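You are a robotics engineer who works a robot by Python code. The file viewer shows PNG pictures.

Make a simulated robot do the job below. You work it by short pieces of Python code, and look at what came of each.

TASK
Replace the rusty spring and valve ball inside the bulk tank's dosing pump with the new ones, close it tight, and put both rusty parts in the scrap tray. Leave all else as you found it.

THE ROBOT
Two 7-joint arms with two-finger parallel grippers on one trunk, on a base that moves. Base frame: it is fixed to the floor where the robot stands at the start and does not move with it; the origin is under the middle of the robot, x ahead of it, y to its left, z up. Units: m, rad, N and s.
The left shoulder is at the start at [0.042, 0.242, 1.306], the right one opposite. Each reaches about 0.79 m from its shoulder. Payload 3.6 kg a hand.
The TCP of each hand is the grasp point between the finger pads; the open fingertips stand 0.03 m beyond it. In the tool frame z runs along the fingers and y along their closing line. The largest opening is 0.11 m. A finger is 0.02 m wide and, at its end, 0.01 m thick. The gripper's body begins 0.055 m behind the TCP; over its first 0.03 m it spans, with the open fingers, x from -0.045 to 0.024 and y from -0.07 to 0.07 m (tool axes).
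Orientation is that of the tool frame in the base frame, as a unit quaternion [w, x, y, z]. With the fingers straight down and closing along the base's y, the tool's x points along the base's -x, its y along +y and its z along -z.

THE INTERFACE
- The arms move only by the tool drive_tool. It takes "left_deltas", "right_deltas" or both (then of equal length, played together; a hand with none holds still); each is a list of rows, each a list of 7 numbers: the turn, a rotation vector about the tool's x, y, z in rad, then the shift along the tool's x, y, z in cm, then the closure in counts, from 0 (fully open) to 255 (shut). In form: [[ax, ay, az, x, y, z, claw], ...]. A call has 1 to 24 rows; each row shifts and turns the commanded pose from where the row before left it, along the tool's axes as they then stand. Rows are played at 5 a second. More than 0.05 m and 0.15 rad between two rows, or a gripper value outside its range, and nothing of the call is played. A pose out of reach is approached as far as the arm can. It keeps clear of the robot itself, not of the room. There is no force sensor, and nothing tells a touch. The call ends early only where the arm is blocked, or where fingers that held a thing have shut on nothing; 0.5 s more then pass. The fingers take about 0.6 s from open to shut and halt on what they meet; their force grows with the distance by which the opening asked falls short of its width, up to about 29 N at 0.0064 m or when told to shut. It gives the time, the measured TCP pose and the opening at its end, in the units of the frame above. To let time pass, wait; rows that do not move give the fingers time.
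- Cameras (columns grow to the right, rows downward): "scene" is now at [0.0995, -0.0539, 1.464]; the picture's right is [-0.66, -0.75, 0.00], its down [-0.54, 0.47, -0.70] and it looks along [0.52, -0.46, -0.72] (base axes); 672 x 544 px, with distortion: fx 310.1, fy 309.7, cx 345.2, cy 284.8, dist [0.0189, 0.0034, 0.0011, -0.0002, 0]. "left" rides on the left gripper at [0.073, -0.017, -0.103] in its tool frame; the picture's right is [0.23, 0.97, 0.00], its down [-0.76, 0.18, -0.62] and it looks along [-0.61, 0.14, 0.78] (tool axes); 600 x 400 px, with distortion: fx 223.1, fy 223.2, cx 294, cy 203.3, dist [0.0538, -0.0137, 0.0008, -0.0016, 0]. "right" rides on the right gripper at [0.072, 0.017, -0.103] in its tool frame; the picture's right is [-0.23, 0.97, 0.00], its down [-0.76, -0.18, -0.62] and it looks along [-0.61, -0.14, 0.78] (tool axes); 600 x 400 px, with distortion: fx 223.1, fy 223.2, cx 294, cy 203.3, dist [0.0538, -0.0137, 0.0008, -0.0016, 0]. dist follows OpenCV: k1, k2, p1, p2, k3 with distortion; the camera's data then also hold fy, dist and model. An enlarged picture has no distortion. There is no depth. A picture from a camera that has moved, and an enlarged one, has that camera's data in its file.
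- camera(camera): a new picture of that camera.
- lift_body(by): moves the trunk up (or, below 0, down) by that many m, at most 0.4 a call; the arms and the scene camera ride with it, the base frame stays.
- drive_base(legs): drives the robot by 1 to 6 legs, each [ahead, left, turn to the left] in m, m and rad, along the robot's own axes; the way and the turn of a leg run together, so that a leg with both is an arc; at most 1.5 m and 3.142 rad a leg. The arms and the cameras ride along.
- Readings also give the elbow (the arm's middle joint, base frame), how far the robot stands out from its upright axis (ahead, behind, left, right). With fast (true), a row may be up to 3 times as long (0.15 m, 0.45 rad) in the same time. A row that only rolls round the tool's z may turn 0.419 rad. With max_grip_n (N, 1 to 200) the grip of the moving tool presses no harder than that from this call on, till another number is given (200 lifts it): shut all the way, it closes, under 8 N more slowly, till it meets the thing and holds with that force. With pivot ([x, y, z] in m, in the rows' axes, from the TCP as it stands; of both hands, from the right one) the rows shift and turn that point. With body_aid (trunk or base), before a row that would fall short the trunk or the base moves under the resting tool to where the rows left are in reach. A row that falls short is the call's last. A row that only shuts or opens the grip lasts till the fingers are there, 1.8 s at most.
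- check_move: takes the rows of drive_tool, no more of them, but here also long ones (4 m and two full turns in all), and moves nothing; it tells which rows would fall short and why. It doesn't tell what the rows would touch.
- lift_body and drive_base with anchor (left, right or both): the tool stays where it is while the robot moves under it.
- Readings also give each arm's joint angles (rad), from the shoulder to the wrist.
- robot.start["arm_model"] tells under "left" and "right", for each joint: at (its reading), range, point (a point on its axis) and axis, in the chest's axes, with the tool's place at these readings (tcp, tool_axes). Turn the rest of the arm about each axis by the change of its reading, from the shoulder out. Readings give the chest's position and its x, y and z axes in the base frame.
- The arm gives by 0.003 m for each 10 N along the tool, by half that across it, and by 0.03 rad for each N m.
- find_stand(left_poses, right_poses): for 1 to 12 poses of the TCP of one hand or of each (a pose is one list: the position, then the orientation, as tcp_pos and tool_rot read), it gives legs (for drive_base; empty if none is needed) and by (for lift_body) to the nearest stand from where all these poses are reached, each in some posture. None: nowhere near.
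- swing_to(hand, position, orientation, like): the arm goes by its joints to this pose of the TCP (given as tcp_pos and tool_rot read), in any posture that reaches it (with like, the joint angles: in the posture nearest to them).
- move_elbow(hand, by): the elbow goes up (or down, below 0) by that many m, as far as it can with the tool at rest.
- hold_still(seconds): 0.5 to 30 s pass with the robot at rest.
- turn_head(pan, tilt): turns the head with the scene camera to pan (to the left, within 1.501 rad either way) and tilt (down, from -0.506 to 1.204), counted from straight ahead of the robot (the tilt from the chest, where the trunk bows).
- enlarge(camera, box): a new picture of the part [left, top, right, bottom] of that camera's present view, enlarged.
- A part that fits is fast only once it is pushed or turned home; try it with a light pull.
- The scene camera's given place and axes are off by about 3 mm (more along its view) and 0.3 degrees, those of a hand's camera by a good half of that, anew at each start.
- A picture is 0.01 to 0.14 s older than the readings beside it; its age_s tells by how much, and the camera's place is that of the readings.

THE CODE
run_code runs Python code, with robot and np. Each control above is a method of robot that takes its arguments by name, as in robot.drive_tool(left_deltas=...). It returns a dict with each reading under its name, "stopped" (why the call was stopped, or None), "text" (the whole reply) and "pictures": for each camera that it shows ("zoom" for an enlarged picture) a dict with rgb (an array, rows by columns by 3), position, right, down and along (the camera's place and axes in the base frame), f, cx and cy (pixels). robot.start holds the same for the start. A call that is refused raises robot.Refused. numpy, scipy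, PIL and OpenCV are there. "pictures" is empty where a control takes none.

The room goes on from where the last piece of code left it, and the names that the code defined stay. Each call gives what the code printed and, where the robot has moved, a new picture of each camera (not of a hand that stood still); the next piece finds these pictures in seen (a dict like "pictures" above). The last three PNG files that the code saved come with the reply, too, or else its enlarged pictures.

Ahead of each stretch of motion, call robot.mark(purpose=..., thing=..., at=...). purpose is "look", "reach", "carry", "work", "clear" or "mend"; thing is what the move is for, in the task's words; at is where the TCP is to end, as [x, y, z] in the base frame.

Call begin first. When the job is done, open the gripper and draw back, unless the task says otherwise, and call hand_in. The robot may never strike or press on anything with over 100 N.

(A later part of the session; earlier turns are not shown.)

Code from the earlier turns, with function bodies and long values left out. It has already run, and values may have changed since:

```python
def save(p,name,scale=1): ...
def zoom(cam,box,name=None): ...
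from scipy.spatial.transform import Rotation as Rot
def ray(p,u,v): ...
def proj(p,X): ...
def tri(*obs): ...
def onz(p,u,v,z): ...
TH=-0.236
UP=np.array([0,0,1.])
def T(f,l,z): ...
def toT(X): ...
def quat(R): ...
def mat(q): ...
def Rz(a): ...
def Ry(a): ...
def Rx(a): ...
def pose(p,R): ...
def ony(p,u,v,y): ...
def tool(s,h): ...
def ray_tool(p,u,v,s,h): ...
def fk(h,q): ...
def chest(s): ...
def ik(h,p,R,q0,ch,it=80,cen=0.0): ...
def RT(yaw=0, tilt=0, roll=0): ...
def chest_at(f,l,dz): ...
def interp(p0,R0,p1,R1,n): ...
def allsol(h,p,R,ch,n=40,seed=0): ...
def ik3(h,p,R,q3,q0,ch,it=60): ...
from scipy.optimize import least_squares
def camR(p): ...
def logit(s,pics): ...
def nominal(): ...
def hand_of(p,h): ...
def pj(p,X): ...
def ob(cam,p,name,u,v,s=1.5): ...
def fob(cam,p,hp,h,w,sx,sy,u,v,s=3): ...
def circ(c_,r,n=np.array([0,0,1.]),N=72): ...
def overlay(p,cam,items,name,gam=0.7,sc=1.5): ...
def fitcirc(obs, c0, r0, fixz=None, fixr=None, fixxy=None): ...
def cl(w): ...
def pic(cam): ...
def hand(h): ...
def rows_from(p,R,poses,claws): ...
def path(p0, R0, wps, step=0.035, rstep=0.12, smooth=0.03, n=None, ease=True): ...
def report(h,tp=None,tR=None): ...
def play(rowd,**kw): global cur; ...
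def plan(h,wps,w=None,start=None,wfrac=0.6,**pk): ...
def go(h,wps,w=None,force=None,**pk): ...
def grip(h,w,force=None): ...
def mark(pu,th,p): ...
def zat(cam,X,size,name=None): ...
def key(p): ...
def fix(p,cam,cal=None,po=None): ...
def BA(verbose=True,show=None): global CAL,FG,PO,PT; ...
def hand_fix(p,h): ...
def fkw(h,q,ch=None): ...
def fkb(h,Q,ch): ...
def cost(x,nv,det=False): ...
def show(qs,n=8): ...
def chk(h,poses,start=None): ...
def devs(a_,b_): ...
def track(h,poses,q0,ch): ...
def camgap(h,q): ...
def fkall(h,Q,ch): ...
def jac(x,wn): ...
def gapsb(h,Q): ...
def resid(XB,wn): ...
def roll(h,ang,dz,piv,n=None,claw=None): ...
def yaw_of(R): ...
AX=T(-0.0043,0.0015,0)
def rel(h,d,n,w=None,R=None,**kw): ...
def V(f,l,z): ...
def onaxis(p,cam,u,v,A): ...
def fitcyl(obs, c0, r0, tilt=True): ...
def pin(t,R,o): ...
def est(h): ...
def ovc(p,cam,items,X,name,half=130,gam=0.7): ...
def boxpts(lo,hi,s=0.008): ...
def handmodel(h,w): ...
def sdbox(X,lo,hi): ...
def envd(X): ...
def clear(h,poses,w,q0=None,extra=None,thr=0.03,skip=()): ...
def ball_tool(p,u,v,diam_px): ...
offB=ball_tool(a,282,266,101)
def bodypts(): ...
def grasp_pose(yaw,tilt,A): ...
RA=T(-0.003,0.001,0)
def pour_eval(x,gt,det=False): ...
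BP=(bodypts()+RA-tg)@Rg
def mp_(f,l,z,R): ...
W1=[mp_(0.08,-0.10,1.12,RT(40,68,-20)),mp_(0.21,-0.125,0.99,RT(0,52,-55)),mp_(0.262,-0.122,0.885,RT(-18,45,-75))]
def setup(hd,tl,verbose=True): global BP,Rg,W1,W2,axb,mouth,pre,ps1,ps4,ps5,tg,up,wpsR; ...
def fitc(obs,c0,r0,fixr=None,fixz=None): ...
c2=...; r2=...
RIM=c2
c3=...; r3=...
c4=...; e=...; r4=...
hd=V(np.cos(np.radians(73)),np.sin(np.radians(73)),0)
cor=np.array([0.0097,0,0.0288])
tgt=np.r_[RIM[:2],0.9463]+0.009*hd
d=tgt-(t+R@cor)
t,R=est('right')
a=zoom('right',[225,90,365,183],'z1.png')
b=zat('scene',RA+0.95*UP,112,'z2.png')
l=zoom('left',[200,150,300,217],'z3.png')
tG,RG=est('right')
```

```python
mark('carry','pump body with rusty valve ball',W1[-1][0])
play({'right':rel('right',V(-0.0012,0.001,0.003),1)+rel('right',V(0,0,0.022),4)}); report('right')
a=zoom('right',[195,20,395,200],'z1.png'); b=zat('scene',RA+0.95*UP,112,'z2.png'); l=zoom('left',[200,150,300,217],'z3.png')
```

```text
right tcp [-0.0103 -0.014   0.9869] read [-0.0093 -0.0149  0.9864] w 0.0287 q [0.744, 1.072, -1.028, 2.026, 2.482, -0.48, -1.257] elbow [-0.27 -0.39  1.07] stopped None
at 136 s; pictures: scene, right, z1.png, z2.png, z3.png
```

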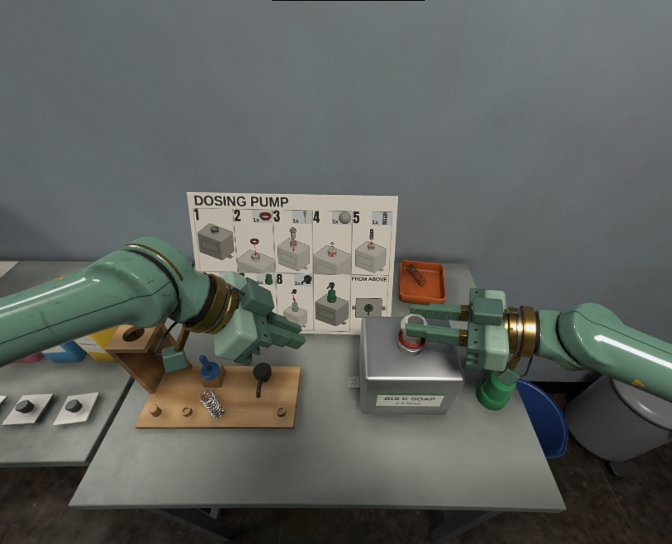

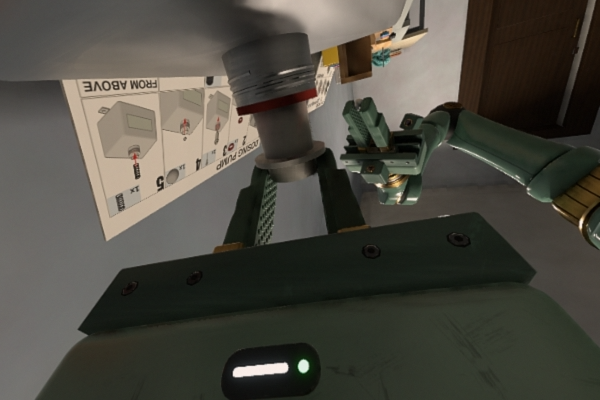

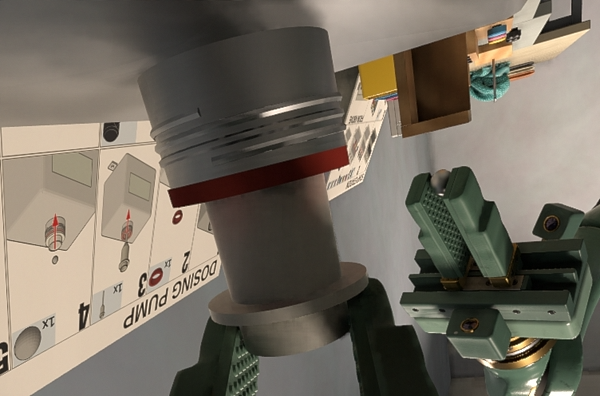

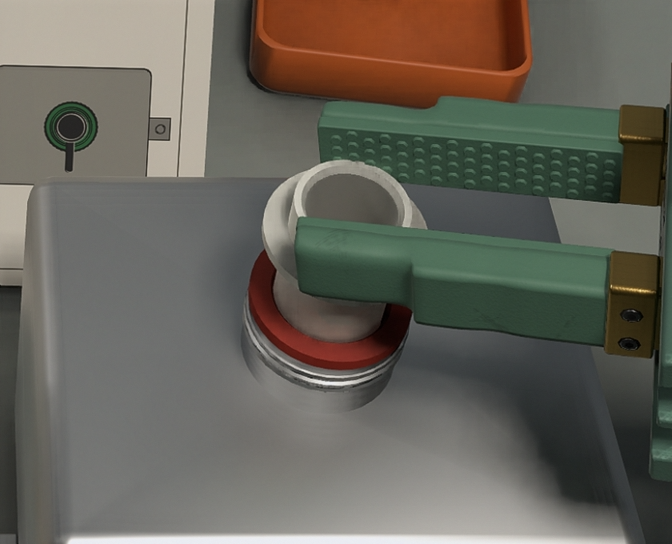

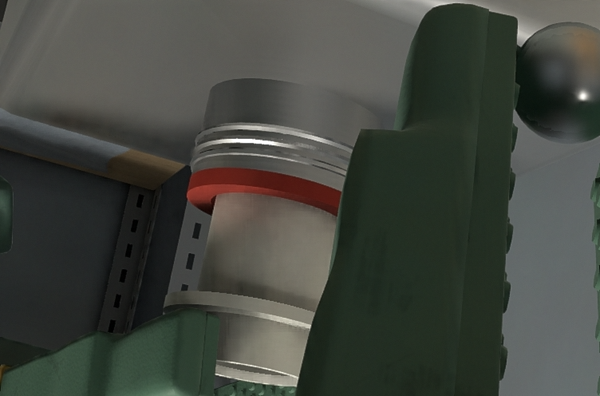

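```python
a_25,b_25,l_25=a,b,l; t25,R25=est('right')
play({'right':rel('right',V(0,0,0.024),3)+rel('right',V(0,0,0.12),5)+rel('right',V(0,0,0.008),1)}); report('right')
tU,RU=est('right')
a=zoom('right',[150,0,450,200],'z1.png'); b=zat('scene',RA+1.02*UP,170,'z2.png'); l=zoom('left',[200,150,300,217],'z3.png')
```

```text
right tcp [-0.0111 -0.0143  1.1379] read [-0.0106 -0.0151  1.138 ] w 0.0287 q [1.232, 1.206, -1.134, 2.215, 2.349, -0.494, -0.682] elbow [-0.25 -0.41  1.16] stopped None
at 139 s; pictures: scene, right, z1.png, z2.png, z3.png
```

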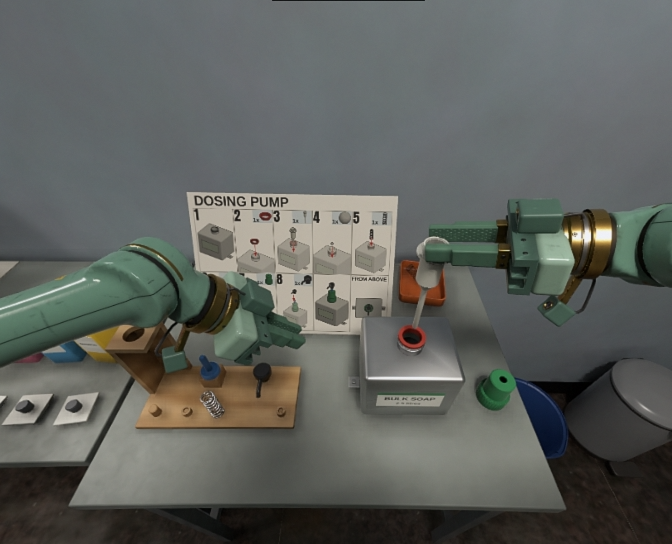

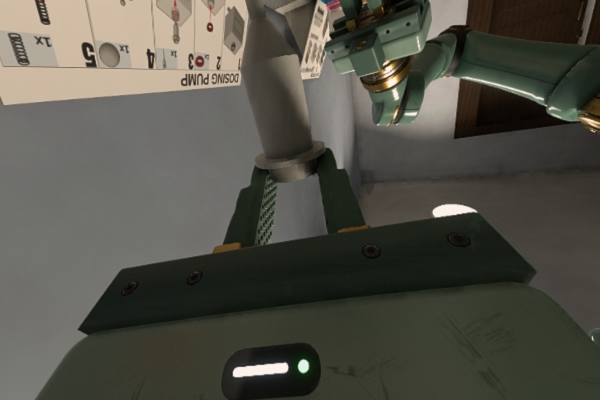

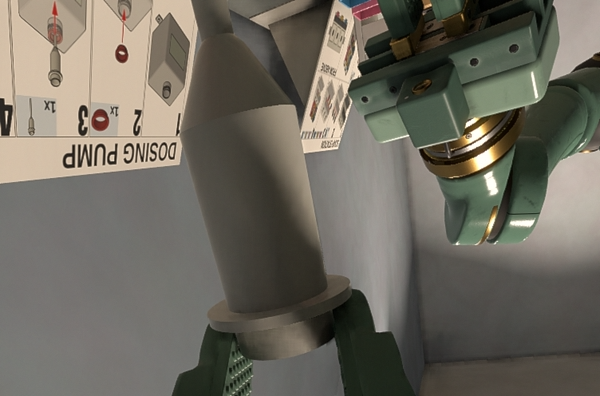

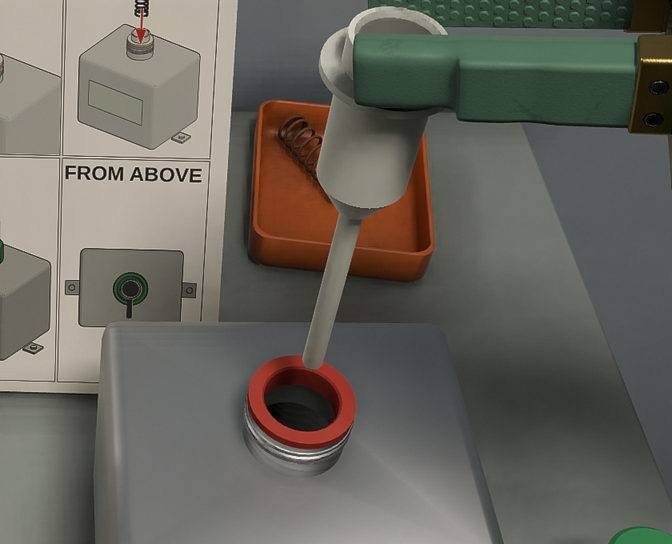

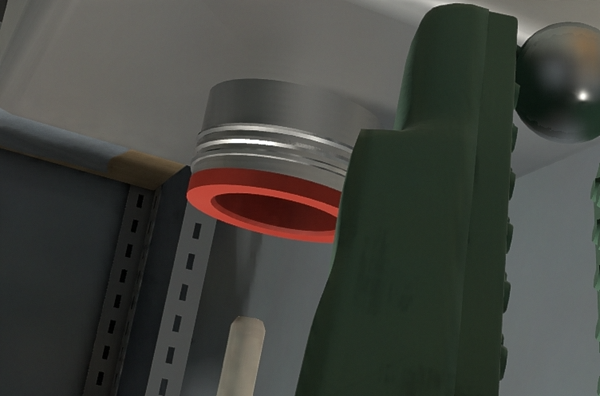

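```python
a_u,b_u,l_u=a,b,l
X,e=tri((fix(b,'scene'),312,361),(fix(l,'left'),248,318)); print('tube end',toT(X),e); tubeT=RU.T@(X-tU)
GK,rk,e=fitc([('scene',b,[(263,398),(275,374),(303,366),(333,380),(341,400),(328,424),(300,432),(272,420)]),('left',l,[(210,200),(230,193),(280,195),(325,210),(240,219),(300,231)])],AX+0.941*UP,0.016); print('gasket hole',toT(GK),rk,e)
mouth=RG.T@(T(-0.0027,0.0003,0.9556)-tG); axb=(mouth-tubeT)/np.linalg.norm(mouth-tubeT); print(mouth,axb,RG.T@UP,np.linalg.norm(mouth-tubeT))
W1=[mp_(0.09,-0.09,1.11,RT(35,58,-20)),mp_(0.21,-0.125,0.99,RT(-5,50,-55)),mp_(0.263,-0.122,0.875,RT(-21,45,-82))]
W2=[mp_(0.268,-0.122,0.853,RT(-23,45,-102)),mp_(0.268,-0.122,0.847,RT(-24,45,-136))]
print([round(float(np.degrees(np.arccos((R_@axb)[2]))),1) for p,R_ in W1+W2])
ps4=path(tU,RU,W1); qe=clear('right',ps4,0.03,extra=BP,thr=0.04); qe=clear('right',path(*W1[-1],W2,rstep=0.07),0.03,qe,extra=BP,thr=0.04)
go('right',W1,step=0.032,rstep=0.11)
a=zoom('right',[150,0,450,200],'z1.png'); b=zat('scene',T(0.265,-0.12,0.83),170,'z2.png')
```

```text
tube end [-0.0055  0.0017  0.9682] [0.0005, 0.0005]
gasket hole [-0.0039  0.0015  0.9413] 0.016221881344222863 0.0005091647381665227
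[ 0.0021 -0.0011  0.0189] [-0.979  -0.0089 -0.2039] [-0.9785 -0.0037 -0.2062] 0.16374758776562046
[27.0, 55.5, 75.7, 89.6, 110.5]
16 rows; ik err 0.0009 joint margin [1.35 0.81 0.84 0.3  0.61 1.57 2.31] gap [0.107 0.111 0.111] q end [ 1.43  0.41 -1.73  1.11  0.94 -1.18  0.39]
   [(('load', 'rim'), (0.0053, 0)), (('load', 'neck'), (0.0173, 0))]
14 rows; ik err 0.0002 joint margin [1.5  0.71 0.63 0.93 1.86 1.69 2.54] gap [0.107 0.111 0.111] q end [ 1.47  0.31 -1.93  0.97  1.   -1.07 -0.46]
   [(('finger', 'tray'), (0.0125, 13)), (('load', 'tray'), (0.023, 12)), (('body', 'sheet'), (0.0288, 13)), (('load', 'wall'), (0.0312, 13)), (('motor', 'sheet'), (0.0359, 12))]
right tcp [ 0.2524 -0.1169  0.8883] read [ 0.2531 -0.1156  0.8881] w 0.0287 q [1.431, 0.408, -1.719, 1.1, 0.934, -1.18, 0.389] elbow [-0.09 -0.23  1.12] stopped None
   err mm [ 1.7 -2.   0.5] rot [ 0.0027 -0.0031 -0.0037] chest z 1.206
at 143 s; pictures: scene, right, z1.png, z2.png
```

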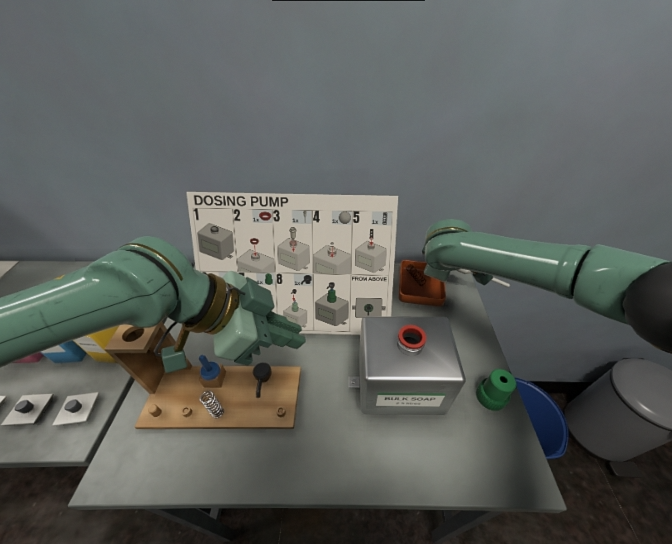

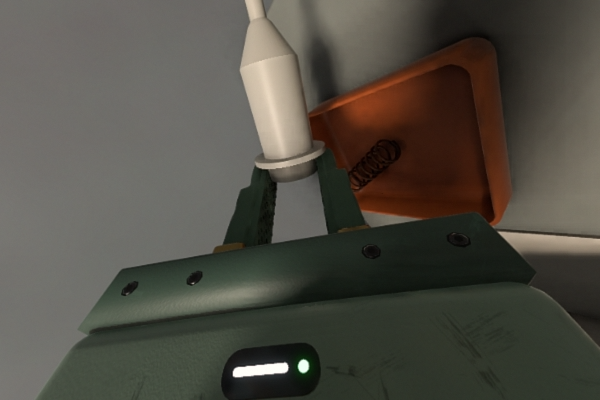

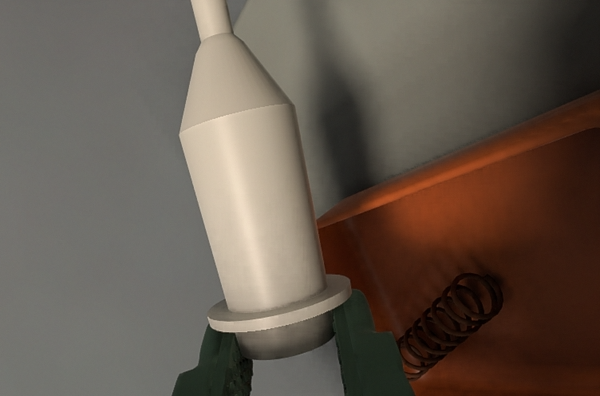

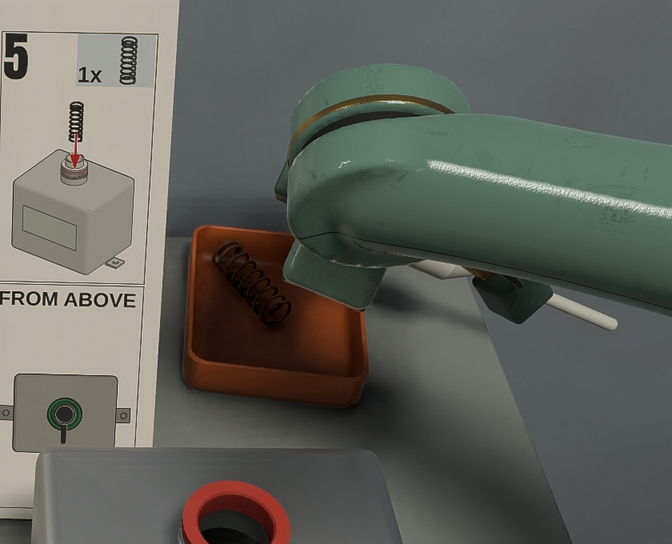

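```python
print([toT(onz(fix(b,'scene'),u,v,0.794)) for u,v in [(226,255),(277,314)]])
W2=[mp_(0.24,-0.116,0.856,RT(-21,45,-99)),mp_(0.24,-0.116,0.849,RT(-23,45,-136))]
t,R=hand('right'); ps=path(t,R,W2,rstep=0.06,step=0.012,smooth=0.004); qe=clear('right',ps,0.03,extra=BP,thr=0.04); print(chk('right',ps))
```

```text
[array([ 0.3199, -0.0615,  0.794 ]), array([ 0.2634, -0.0869,  0.794 ])]
17 rows; ik err 0.0001 joint margin [1.47 0.79 0.61 1.08 1.9  1.65 2.63] gap [0.106 0.111 0.111] q end [ 1.5   0.39 -1.95  1.18  0.96 -1.17 -0.32]
   [(('finger', 'tray'), (0.0145, 16)), (('load', 'tray'), (0.025, 15)), (('body', 'sheet'), (0.026, 16)), (('wrist', 'tank'), (0.0341, 16)), (('motor', 'sheet'), (0.0357, 14)), (('body', 'tank'), (0.0368, 14)), (('rail', 'sheet'), (0.0388, 16)), (('flange', 'tank'), (0.0394, 16))]
every row is in reach
at 143 s; pictures: scene
```

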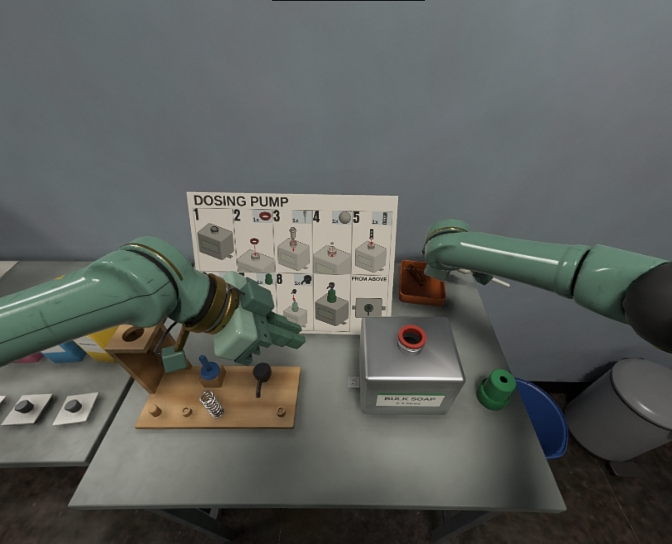

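```python
W2=[mp_(0.245,-0.115,0.853,RT(-21,45,-99)),mp_(0.245,-0.115,0.847,RT(-22,45,-128))]
mark('work','rusty valve ball',W2[-1][0])
go('right',W2,rstep=0.06,step=0.012,smooth=0.004)
a=zat('right',T(0.24,-0.08,0.79),260,'z1.png'); b=zat('scene',T(0.265,-0.09,0.81),130,'z2.png')
```

```text
right tcp [ 0.2309 -0.1053  0.8583] read [ 0.2326 -0.1068  0.8585] w 0.0287 q [1.477, 0.386, -1.925, 1.154, 0.946, -1.147, -0.227] elbow [-0.09 -0.22  1.13] stopped None
   err mm [-0.6  3.2 -0.5] rot [ 0.0022 -0.0013  0.0016] chest z 1.206
at 146 s; pictures: scene, right, z1.png, z2.png
```

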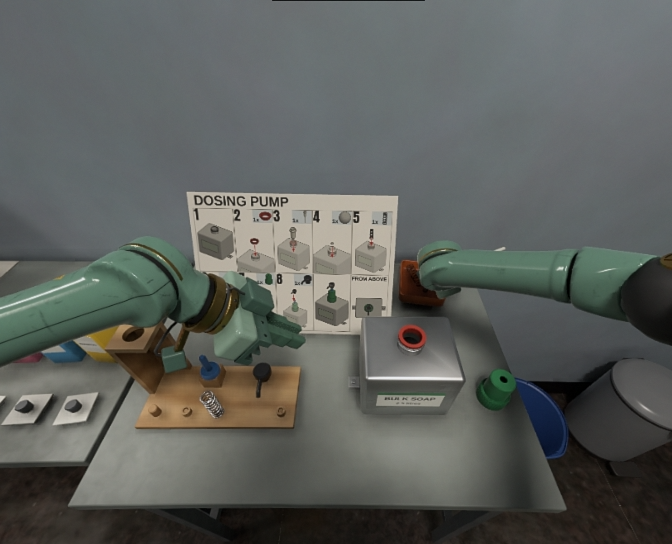

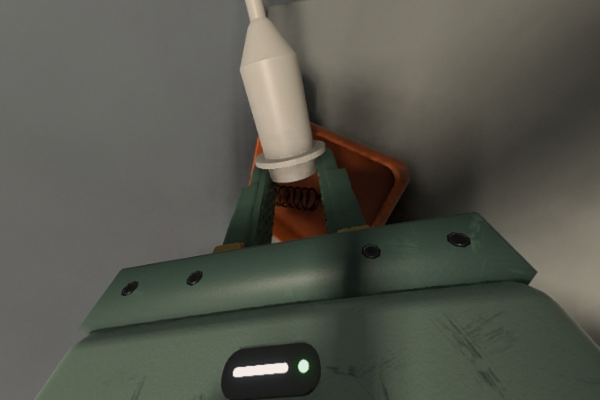

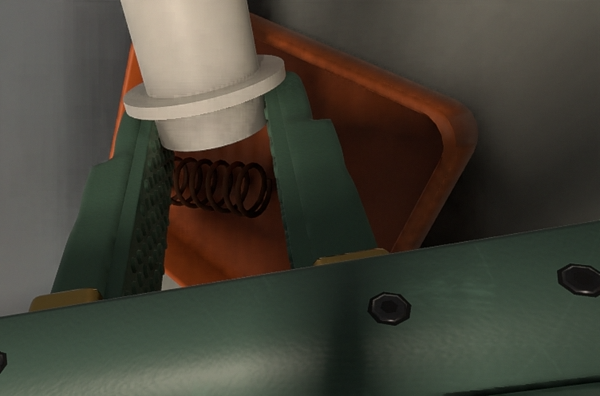

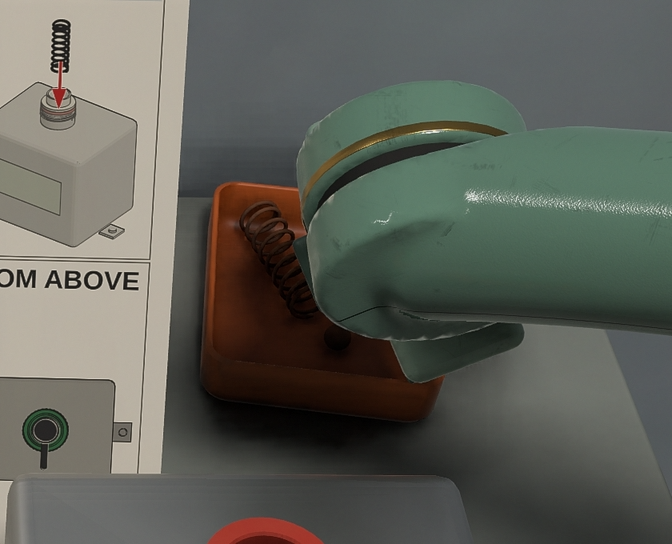

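```python
# orientation that makes the body's axis vertical
v=RG@axb; Rin=Rot.from_rotvec(np.cross(v,UP)).as_matrix()@RG
def body_at(dz): return (np.r_[GK[:2],0.9556+dz]-Rin@mouth,Rin)
WB=[mp_(0.245,-0.12,0.89,RT(-20,45,-105)),mp_(0.21,-0.125,0.99,RT(-5,50,-58)),mp_(0.09,-0.09,1.115,RT(35,58,-20)),body_at(0.185),body_at(0.165)]
t,R=hand('right'); ps=path(t,R,WB,step=0.04,rstep=0.13,smooth=0.02); qe=clear('right',ps,0.03,extra=BP,thr=0.04,skip=('rim',)); txt=chk('right',ps); print(txt)
if 'every row' in txt:
    mark('carry','pump body',body_at(0)[0])
    go('right',WB,step=0.04,rstep=0.13,smooth=0.02)
    t,R=est('right'); print('tube end',toT(t+R@tubeT)-toT(GK))
a=zoom('right',[150,0,450,200],'z1.png'); b=zat('scene',RA+1.02*UP,170,'z2.png'); l=zoom('left',[200,150,300,217],'z3.png')
```

```text
20 rows; ik err 0.001 joint margin [1.31 0.8  0.66 0.3  0.43 1.59 2.19] gap [0.105 0.111 0.111] q end [ 1.3   1.22 -1.25  2.21  2.43 -0.44 -0.82]
   [(('load', 'neck'), (0.0079, 19)), (('finger', 'tray'), (0.0183, 0)), (('load', 'tray'), (0.0279, 0)), (('motor', 'sheet'), (0.0337, 0)), (('body', 'sheet'), (0.034, 0)), (('load', 'tank'), (0.0389, 19))]
every row is in reach
right tcp [-0.0101 -0.0173  1.1264] read [-0.0097 -0.0153  1.1253] w 0.0287 q [1.244, 1.211, -1.19, 2.206, 2.395, -0.464, -0.777] elbow [-0.25 -0.41  1.15] stopped None
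   err mm [ 0.1 -1.8 -0.1] rot [-0.0044  0.0018 -0.0021] chest z 1.2081
tube end [ 0.0001 -0.0015  0.0148]
at 150 s; pictures: scene, right, z1.png, z2.png, z3.png
```

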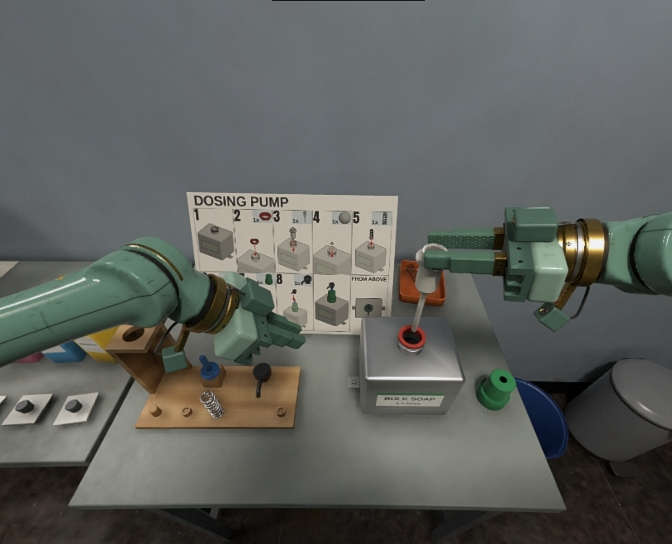

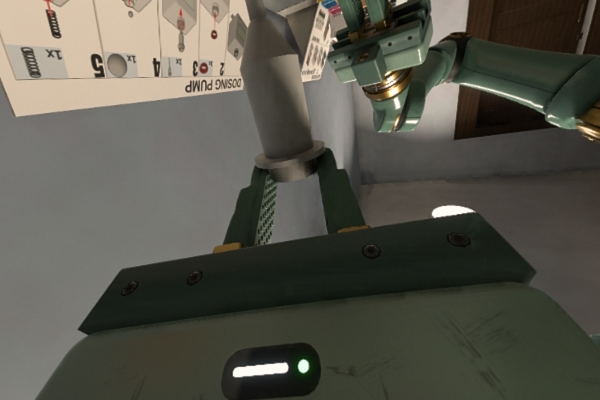

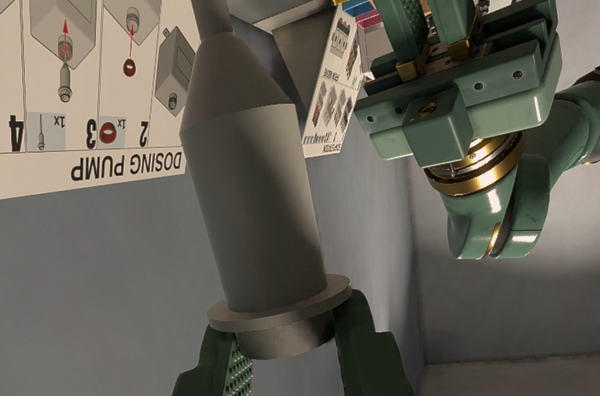

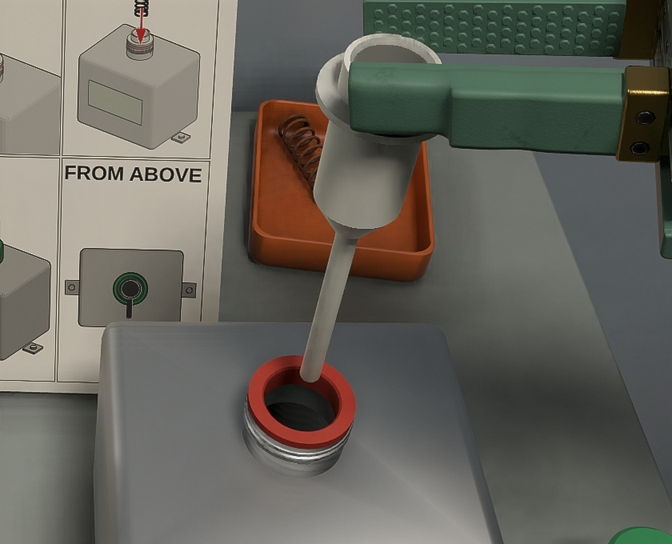

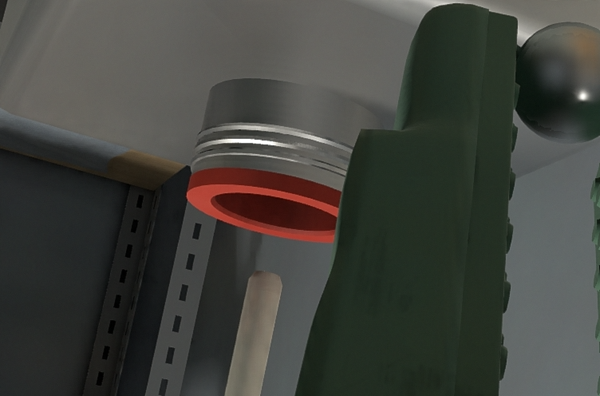

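```python
play({'right':rel('right',V(0,0.0005,-0.014),1)+rel('right',V(0,0,-0.09),4)+rel('right',V(0,0,-0.010),1)}); report('right')
t,R=est('right'); print('barrel foot',toT(t+R@(mouth-0.055*axb))-toT(GK))
a=zoom('right',[195,0,395,180],'z1.png'); b=zat('scene',RA+0.95*UP,112,'z2.png'); l=zoom('left',[200,150,300,217],'z3.png')
```

```text
right tcp [-0.0105 -0.0155  1.0143] read [-0.0102 -0.0162  1.0135] w 0.0287 q [0.862, 1.126, -1.105, 2.084, 2.501, -0.44, -1.218] elbow [-0.26 -0.4   1.1 ] stopped None
barrel foot [-0.0001 -0.0008  0.0116]
at 152 s; pictures: scene, right, z1.png, z2.png, z3.png
```

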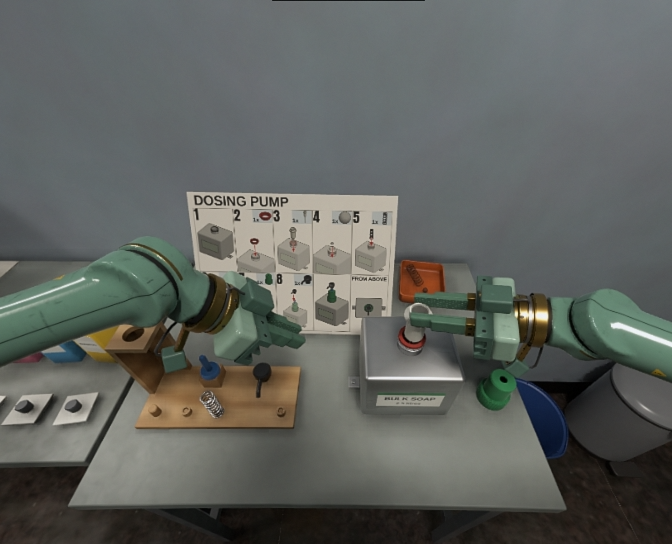

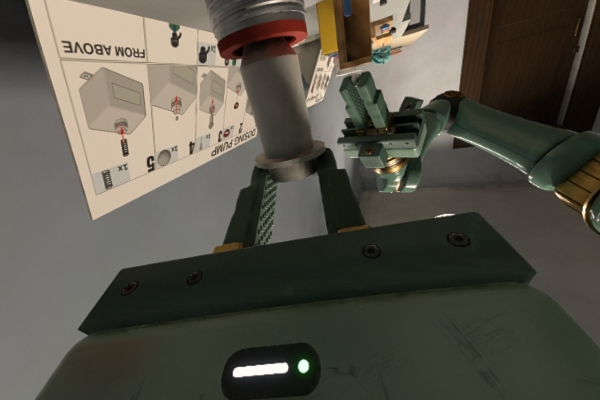

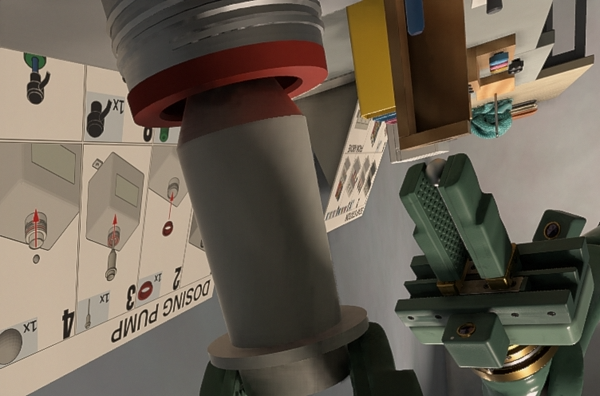

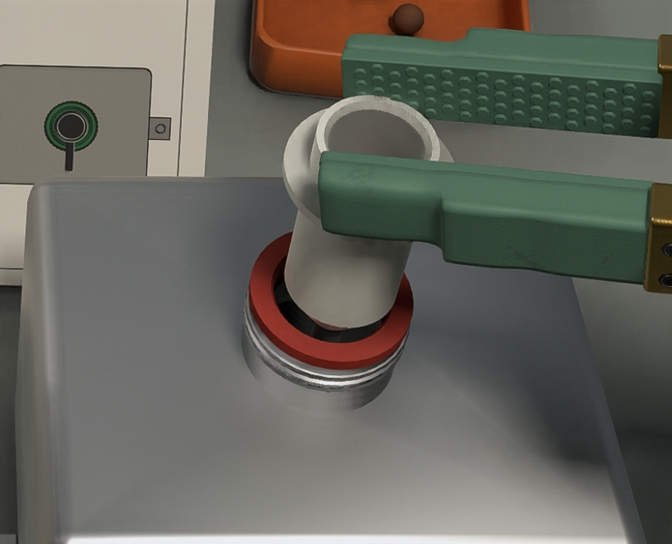

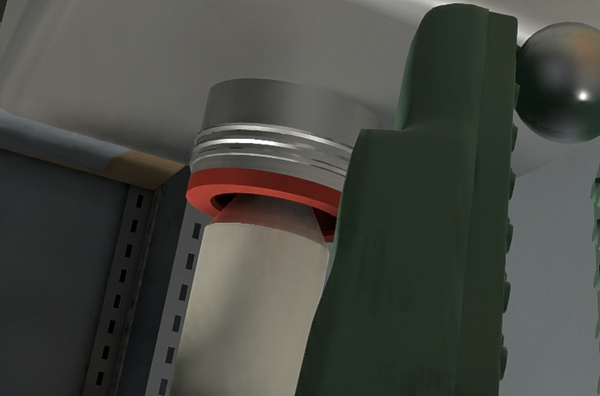

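```python
dz=body_at(0)[0][2]-t[2]-0.0008
play({'right':rel('right',V(-0.0003,0.0008,-0.018),3)+rel('right',V(0,0,dz+0.022),4)+rel('right',V(0,0,-0.004),2)}); report('right')
t,R=est('right'); print('mouth',toT(t+R@mouth))
a=zoom('right',[225,110,365,203],'z1.png'); b=zat('scene',RA+0.95*UP,112,'z2.png'); l=zoom('left',[200,150,300,217],'z3.png')
```

```text
right tcp [-0.0098 -0.0165  0.9624] read [-0.0101 -0.0148  0.9627] w 0.0287 q [0.689, 1.038, -1.023, 1.97, 2.539, -0.494, -1.372] elbow [-0.27 -0.39  1.06] stopped None
mouth [-0.0036  0.0013  0.9566]
at 154 s; pictures: scene, right, z1.png, z2.png, z3.png
```

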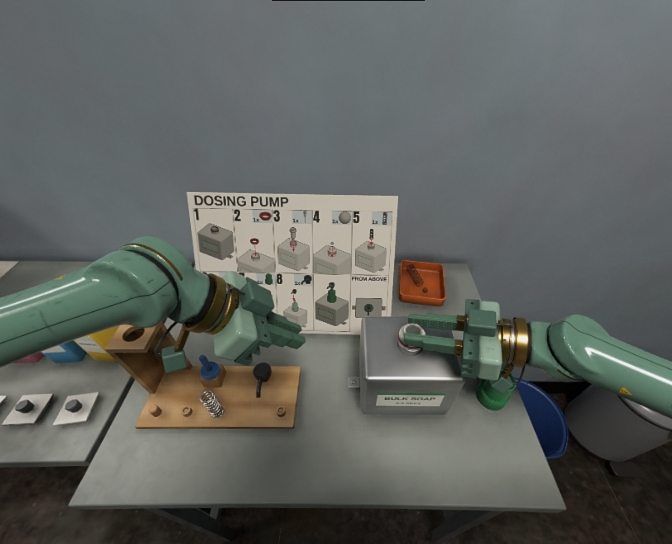

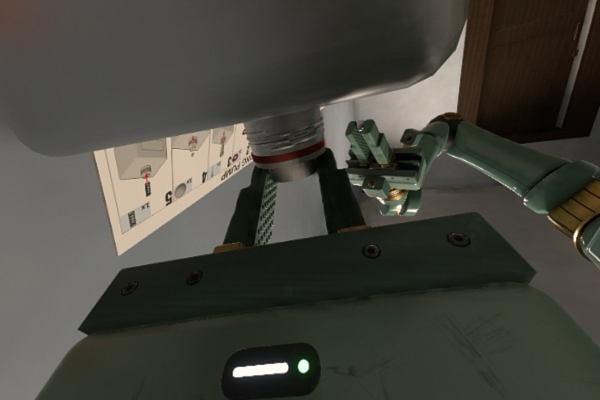

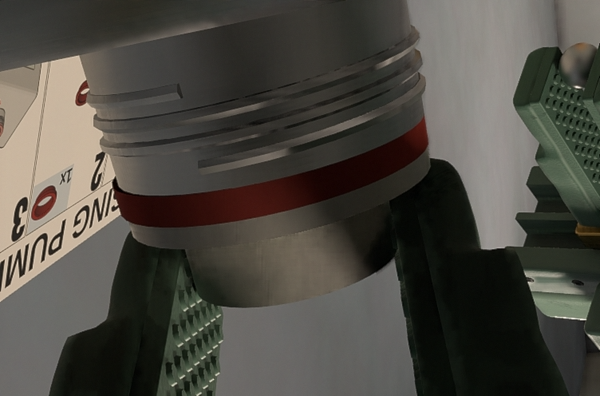

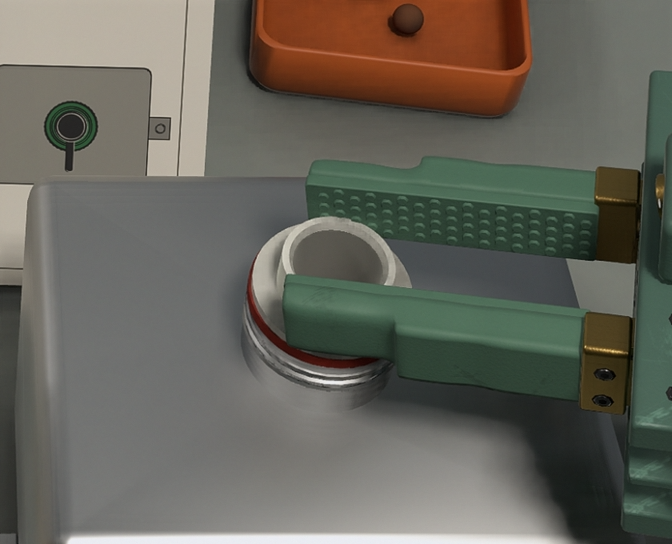

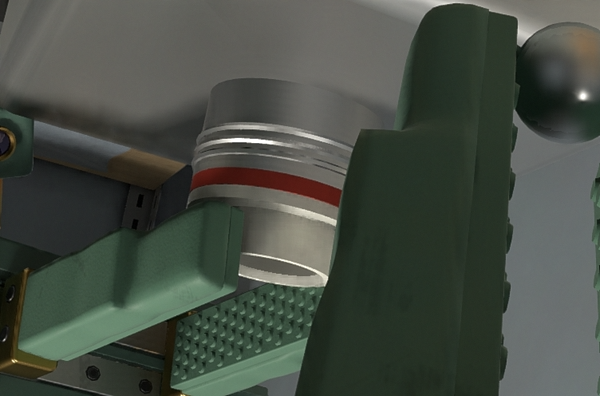

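```python
gWR=T(-0.04,-0.175,1.02); RWR=RT(72,45)
mark('clear','pump body',gWR)
grip('right',0.052); t,R=hand('right')
wp=[(t+0.02*UP-0.02*R[:,2],RT(73,76)),(T(-0.025,-0.09,1.0),RT(72,62)),(gWR,RWR)]
qe=clear('right',path(t,R,wp,smooth=0.015),0.06,thr=0.025)
go('right',wp,w=0.065,smooth=0.015)
b=zat('scene',RA+0.95*UP,112,'z1.png'); a=zat('right',RA+0.95*UP,100,'z2.png'); l=zoom('left',[200,150,300,217],'z3.png')
```

```text
right tcp [-0.0113 -0.0157  0.9604] read [-0.01   -0.0158  0.959 ] w 0.052 q [0.681, 1.037, -1.019, 1.969, 2.541, -0.496, -1.379] elbow [-0.27 -0.39  1.06] stopped None
7 rows; ik err 0.0007 joint margin [1.79 1.06 1.35 0.38 0.33 1.84 1.68] gap [0.109 0.111 0.111] q end [ 1.18  1.51 -1.2   2.11  2.33 -1.02 -0.62]
   [(('finger', 'rim'), (0.0134, 0)), (('finger', 'neck'), (0.0135, 0))]
right tcp [-0.0378 -0.1738  1.0198] read [-0.037  -0.1732  1.0202] w 0.0647 q [1.1, 1.499, -1.114, 2.11, 2.316, -1.031, -0.606] elbow [-0.33 -0.44  1.19] stopped None
   err mm [ 2.2  1.2 -0.2] rot [-0.0035 -0.0003 -0.0011] chest z 1.207
at 157 s; pictures: scene, right, z1.png, z2.png, z3.png
```

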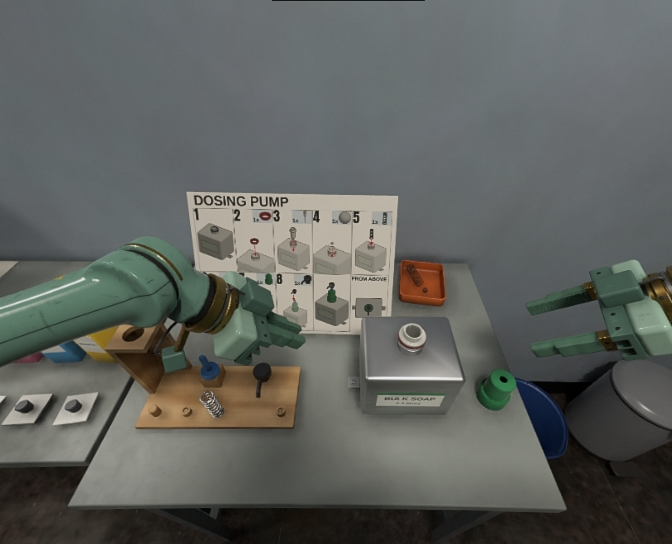

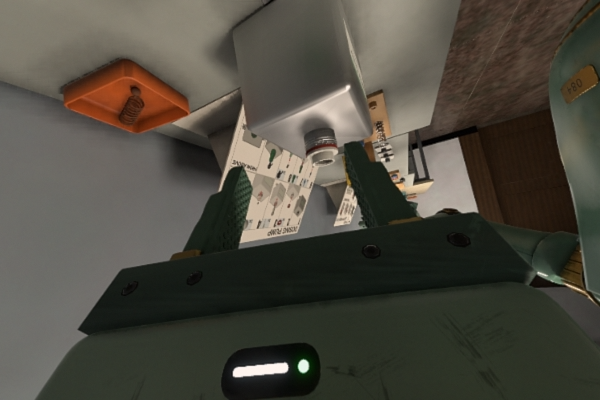

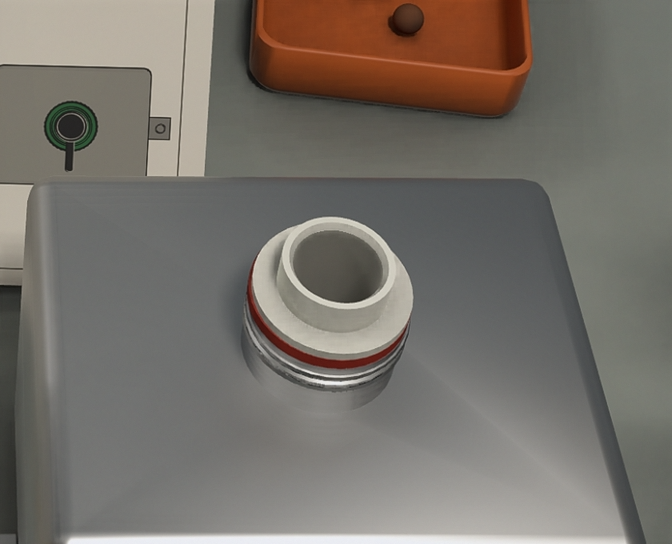

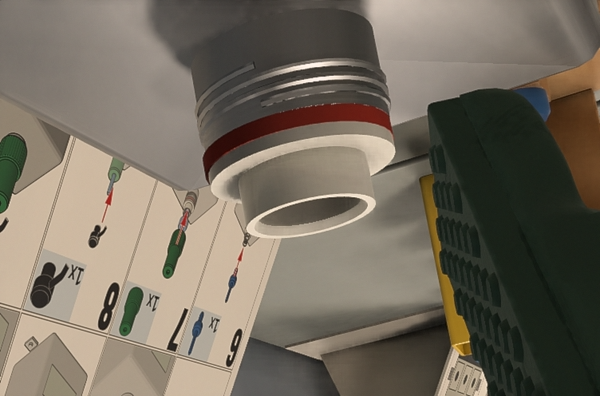

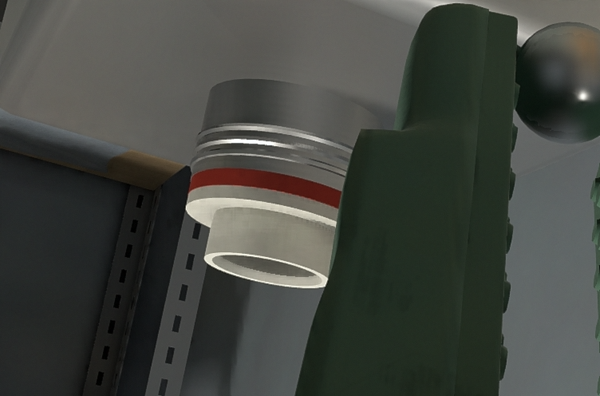

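```python
a_n2,b_n2=a,b
ob('scene',b,'rim2',339,264,1.5); ob('right',a,'rim2',311,215,1.5); ob('left',l,'rim2',267,270,2)
BA(show=['rim2']); RIM=PT['rim2'].copy()
RDp=RT(-70,32); g=RIM+0.016*UP-RDp@offB
mark('carry','new valve ball',g-0.007*UP)
go('left',[(g+V(0,0.05,0.025),RDp),(g,RDp)],smooth=0.02)
t,R=est('left'); print(toT(t+R@offB)-toT(RIM))
b=zat('scene',RA+0.96*UP,112,'z1.png'); a=zat('right',RA+0.96*UP,100,'z2.png'); l=zoom('left',[240,110,360,190],'z3.png')
```

```text
scene [0.0013 0.002  0.0006 0.0004 0.0014 0.0001]
left [ 0.0002 -0.0001 -0.0001  0.0016 -0.0004 -0.0005]
right [-0.0008 -0.0003  0.0001  0.0002  0.0001  0.0004]
finger [0.0097 0.0007 0.0289] pose rms [0.0002 0.0002 0.0001 0.0002 0.0003 0.0001]
rim2 [-0.0043  0.0015  0.9546]
[(('left', 'peg1top'), [1.6, 0.2]), (('scene', 'springtop'), [1.4, 0.4])]
left tcp [-0.0068  0.0094  0.9919] read [-0.0053  0.0116  0.9928] w 0.0117 q [1.349, 0.195, -1.347, 1.778, 1.525, -1.482, 0.723] elbow [-0.09  0.38  1.1 ] stopped None
   err mm [ 0.7  0.  -2.7] rot [ 0.0037 -0.0007  0.0013] chest z 1.207
[0.0016 0.0012 0.0137]
at 159 s; pictures: scene, left, z1.png, z2.png, z3.png
```

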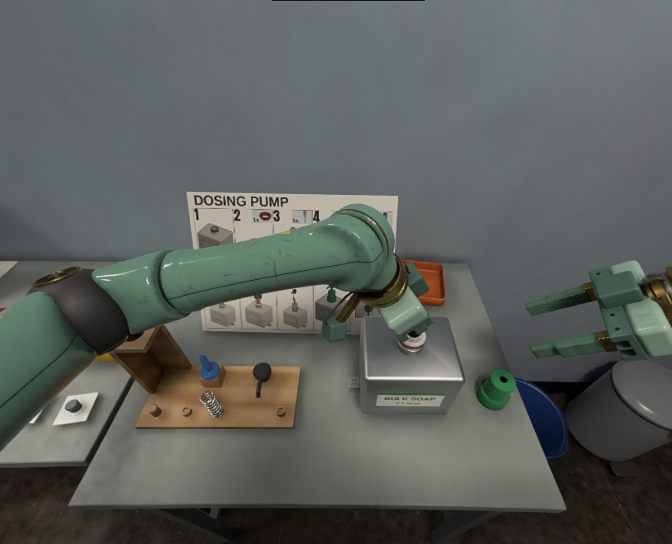

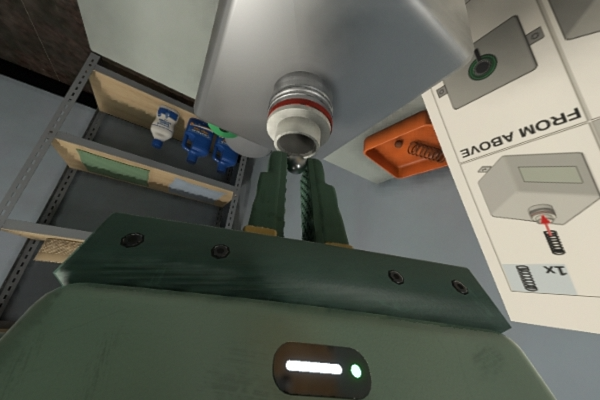

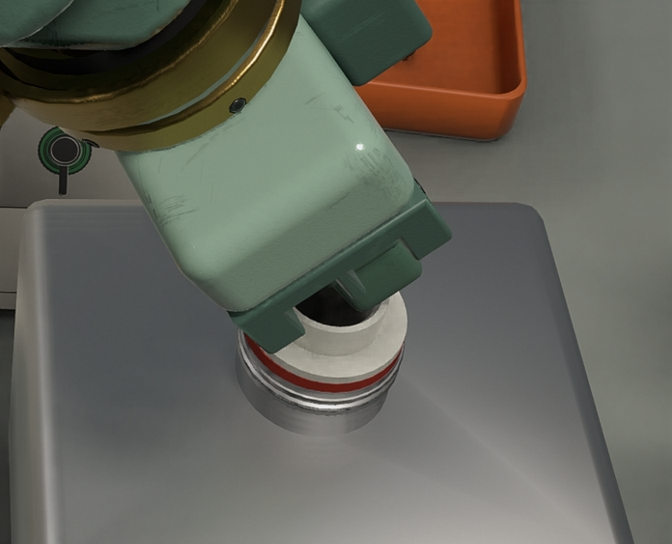

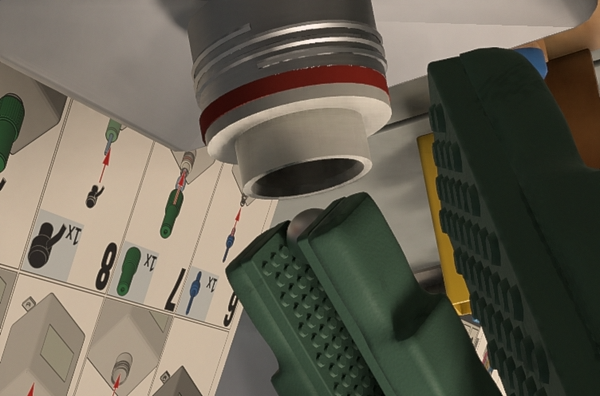

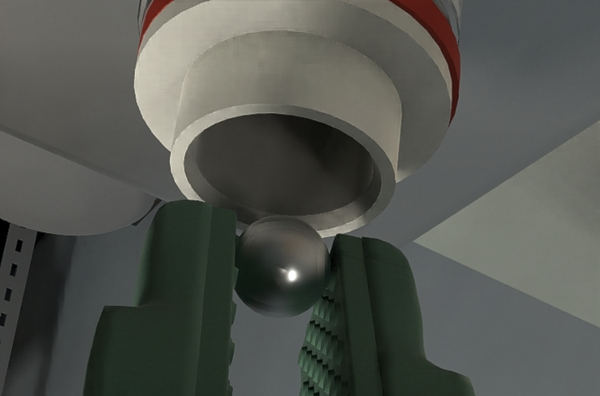

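```python
play({'left':rel('left',V(-0.0008,-0.0006,-0.0045),1)}); t,R=est('left'); e=toT(t+R@offB)-toT(RIM); print(e)
if np.linalg.norm(e[:2])<0.003:
    mark('clear','new valve ball',t+0.04*UP)
    grip('left',0.022)
a=zat('right',RA+0.96*UP,100,'z2.png'); l=zoom('left',[240,110,360,190],'z3.png')
```

```text
[ 0.002  -0.0001  0.0095]
left tcp [-0.0069  0.0084  0.9876] read [-0.0062  0.0088  0.9879] w 0.0216 q [1.337, 0.194, -1.353, 1.777, 1.51, -1.473, 0.719] elbow [-0.09  0.38  1.1 ] stopped None
at 160 s; pictures: scene, left, z2.png, z3.png
```

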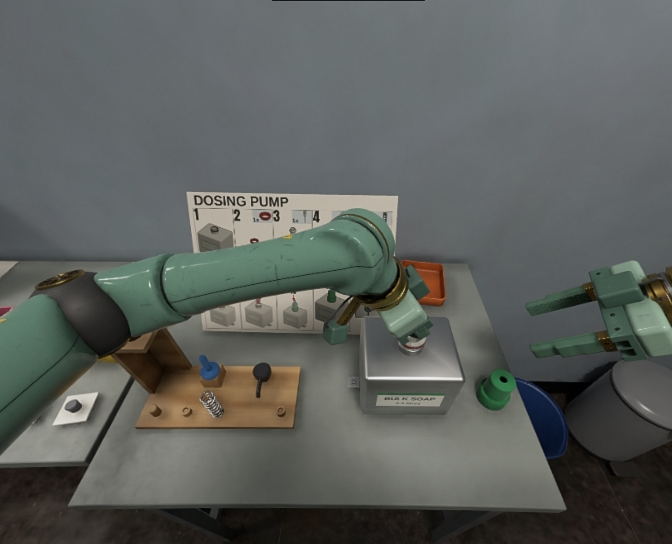

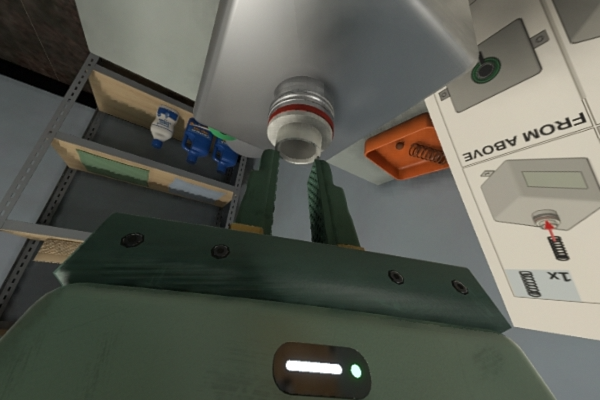

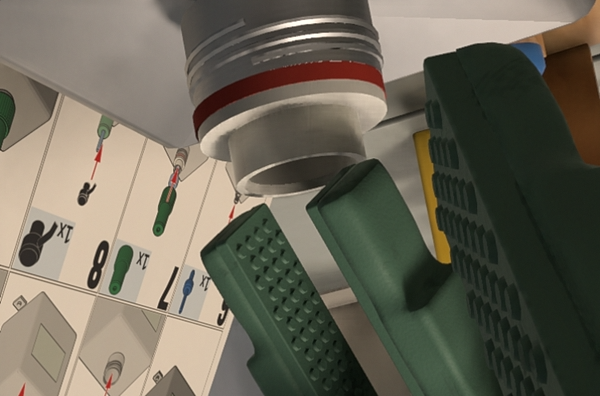

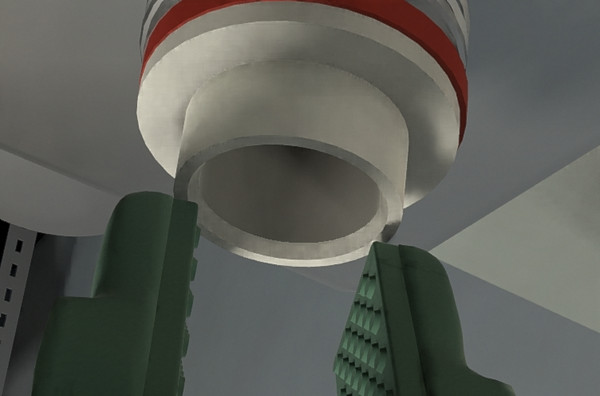

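```python
NSp=PT['springtop'].copy(); R0=RT(0); gS=np.r_[NSp[:2],0.875]
t,R=hand('left')
wp=[(t+V(0,0.02,0.035),RT(-66,28)),(T(-0.05,0.25,0.98),RT(-20,5)),(gS+0.06*UP,R0),(gS+0.004*UP,R0)]
qe=clear('left',path(t,R,wp+[(gS,R0)]),0.042,thr=0.025)
mark('reach','new spring',gS)
go('left',wp,w=0.042)
a=zat('left',NSp,130,'z1.png'); b=zat('scene',NSp-0.02*UP,112,'z2.png')
t,R=est('left'); print(R.T@(NSp-t))
```

```text
15 rows; ik err 0.001 joint margin [1.37 0.6  0.91 0.3  0.91 1.05 1.24] gap [0.093 0.096 0.111] q end [ 1.35  0.97 -1.66  2.13  1.69 -1.64  1.7 ]
   [(('finger', 'spring'), (0.0105, 14)), (('body', 'plate'), (0.0137, 14)), (('finger', 'rim'), (0.0161, 0)), (('rail', 'plate'), (0.0163, 14))]
left tcp [-0.0697  0.344   0.8822] read [-0.0696  0.3443  0.8826] w 0.0419 q [1.393, 0.979, -1.679, 2.142, 1.709, -1.632, 1.688] elbow [-0.2   0.6   1.14] stopped None
   err mm [-1.2  3.   3.2] rot [ 0.0036 -0.0015 -0.0021] chest z 1.2072
[-0.0011 -0.0032  0.0261]
at 163 s; pictures: scene, left, z1.png, z2.png
```

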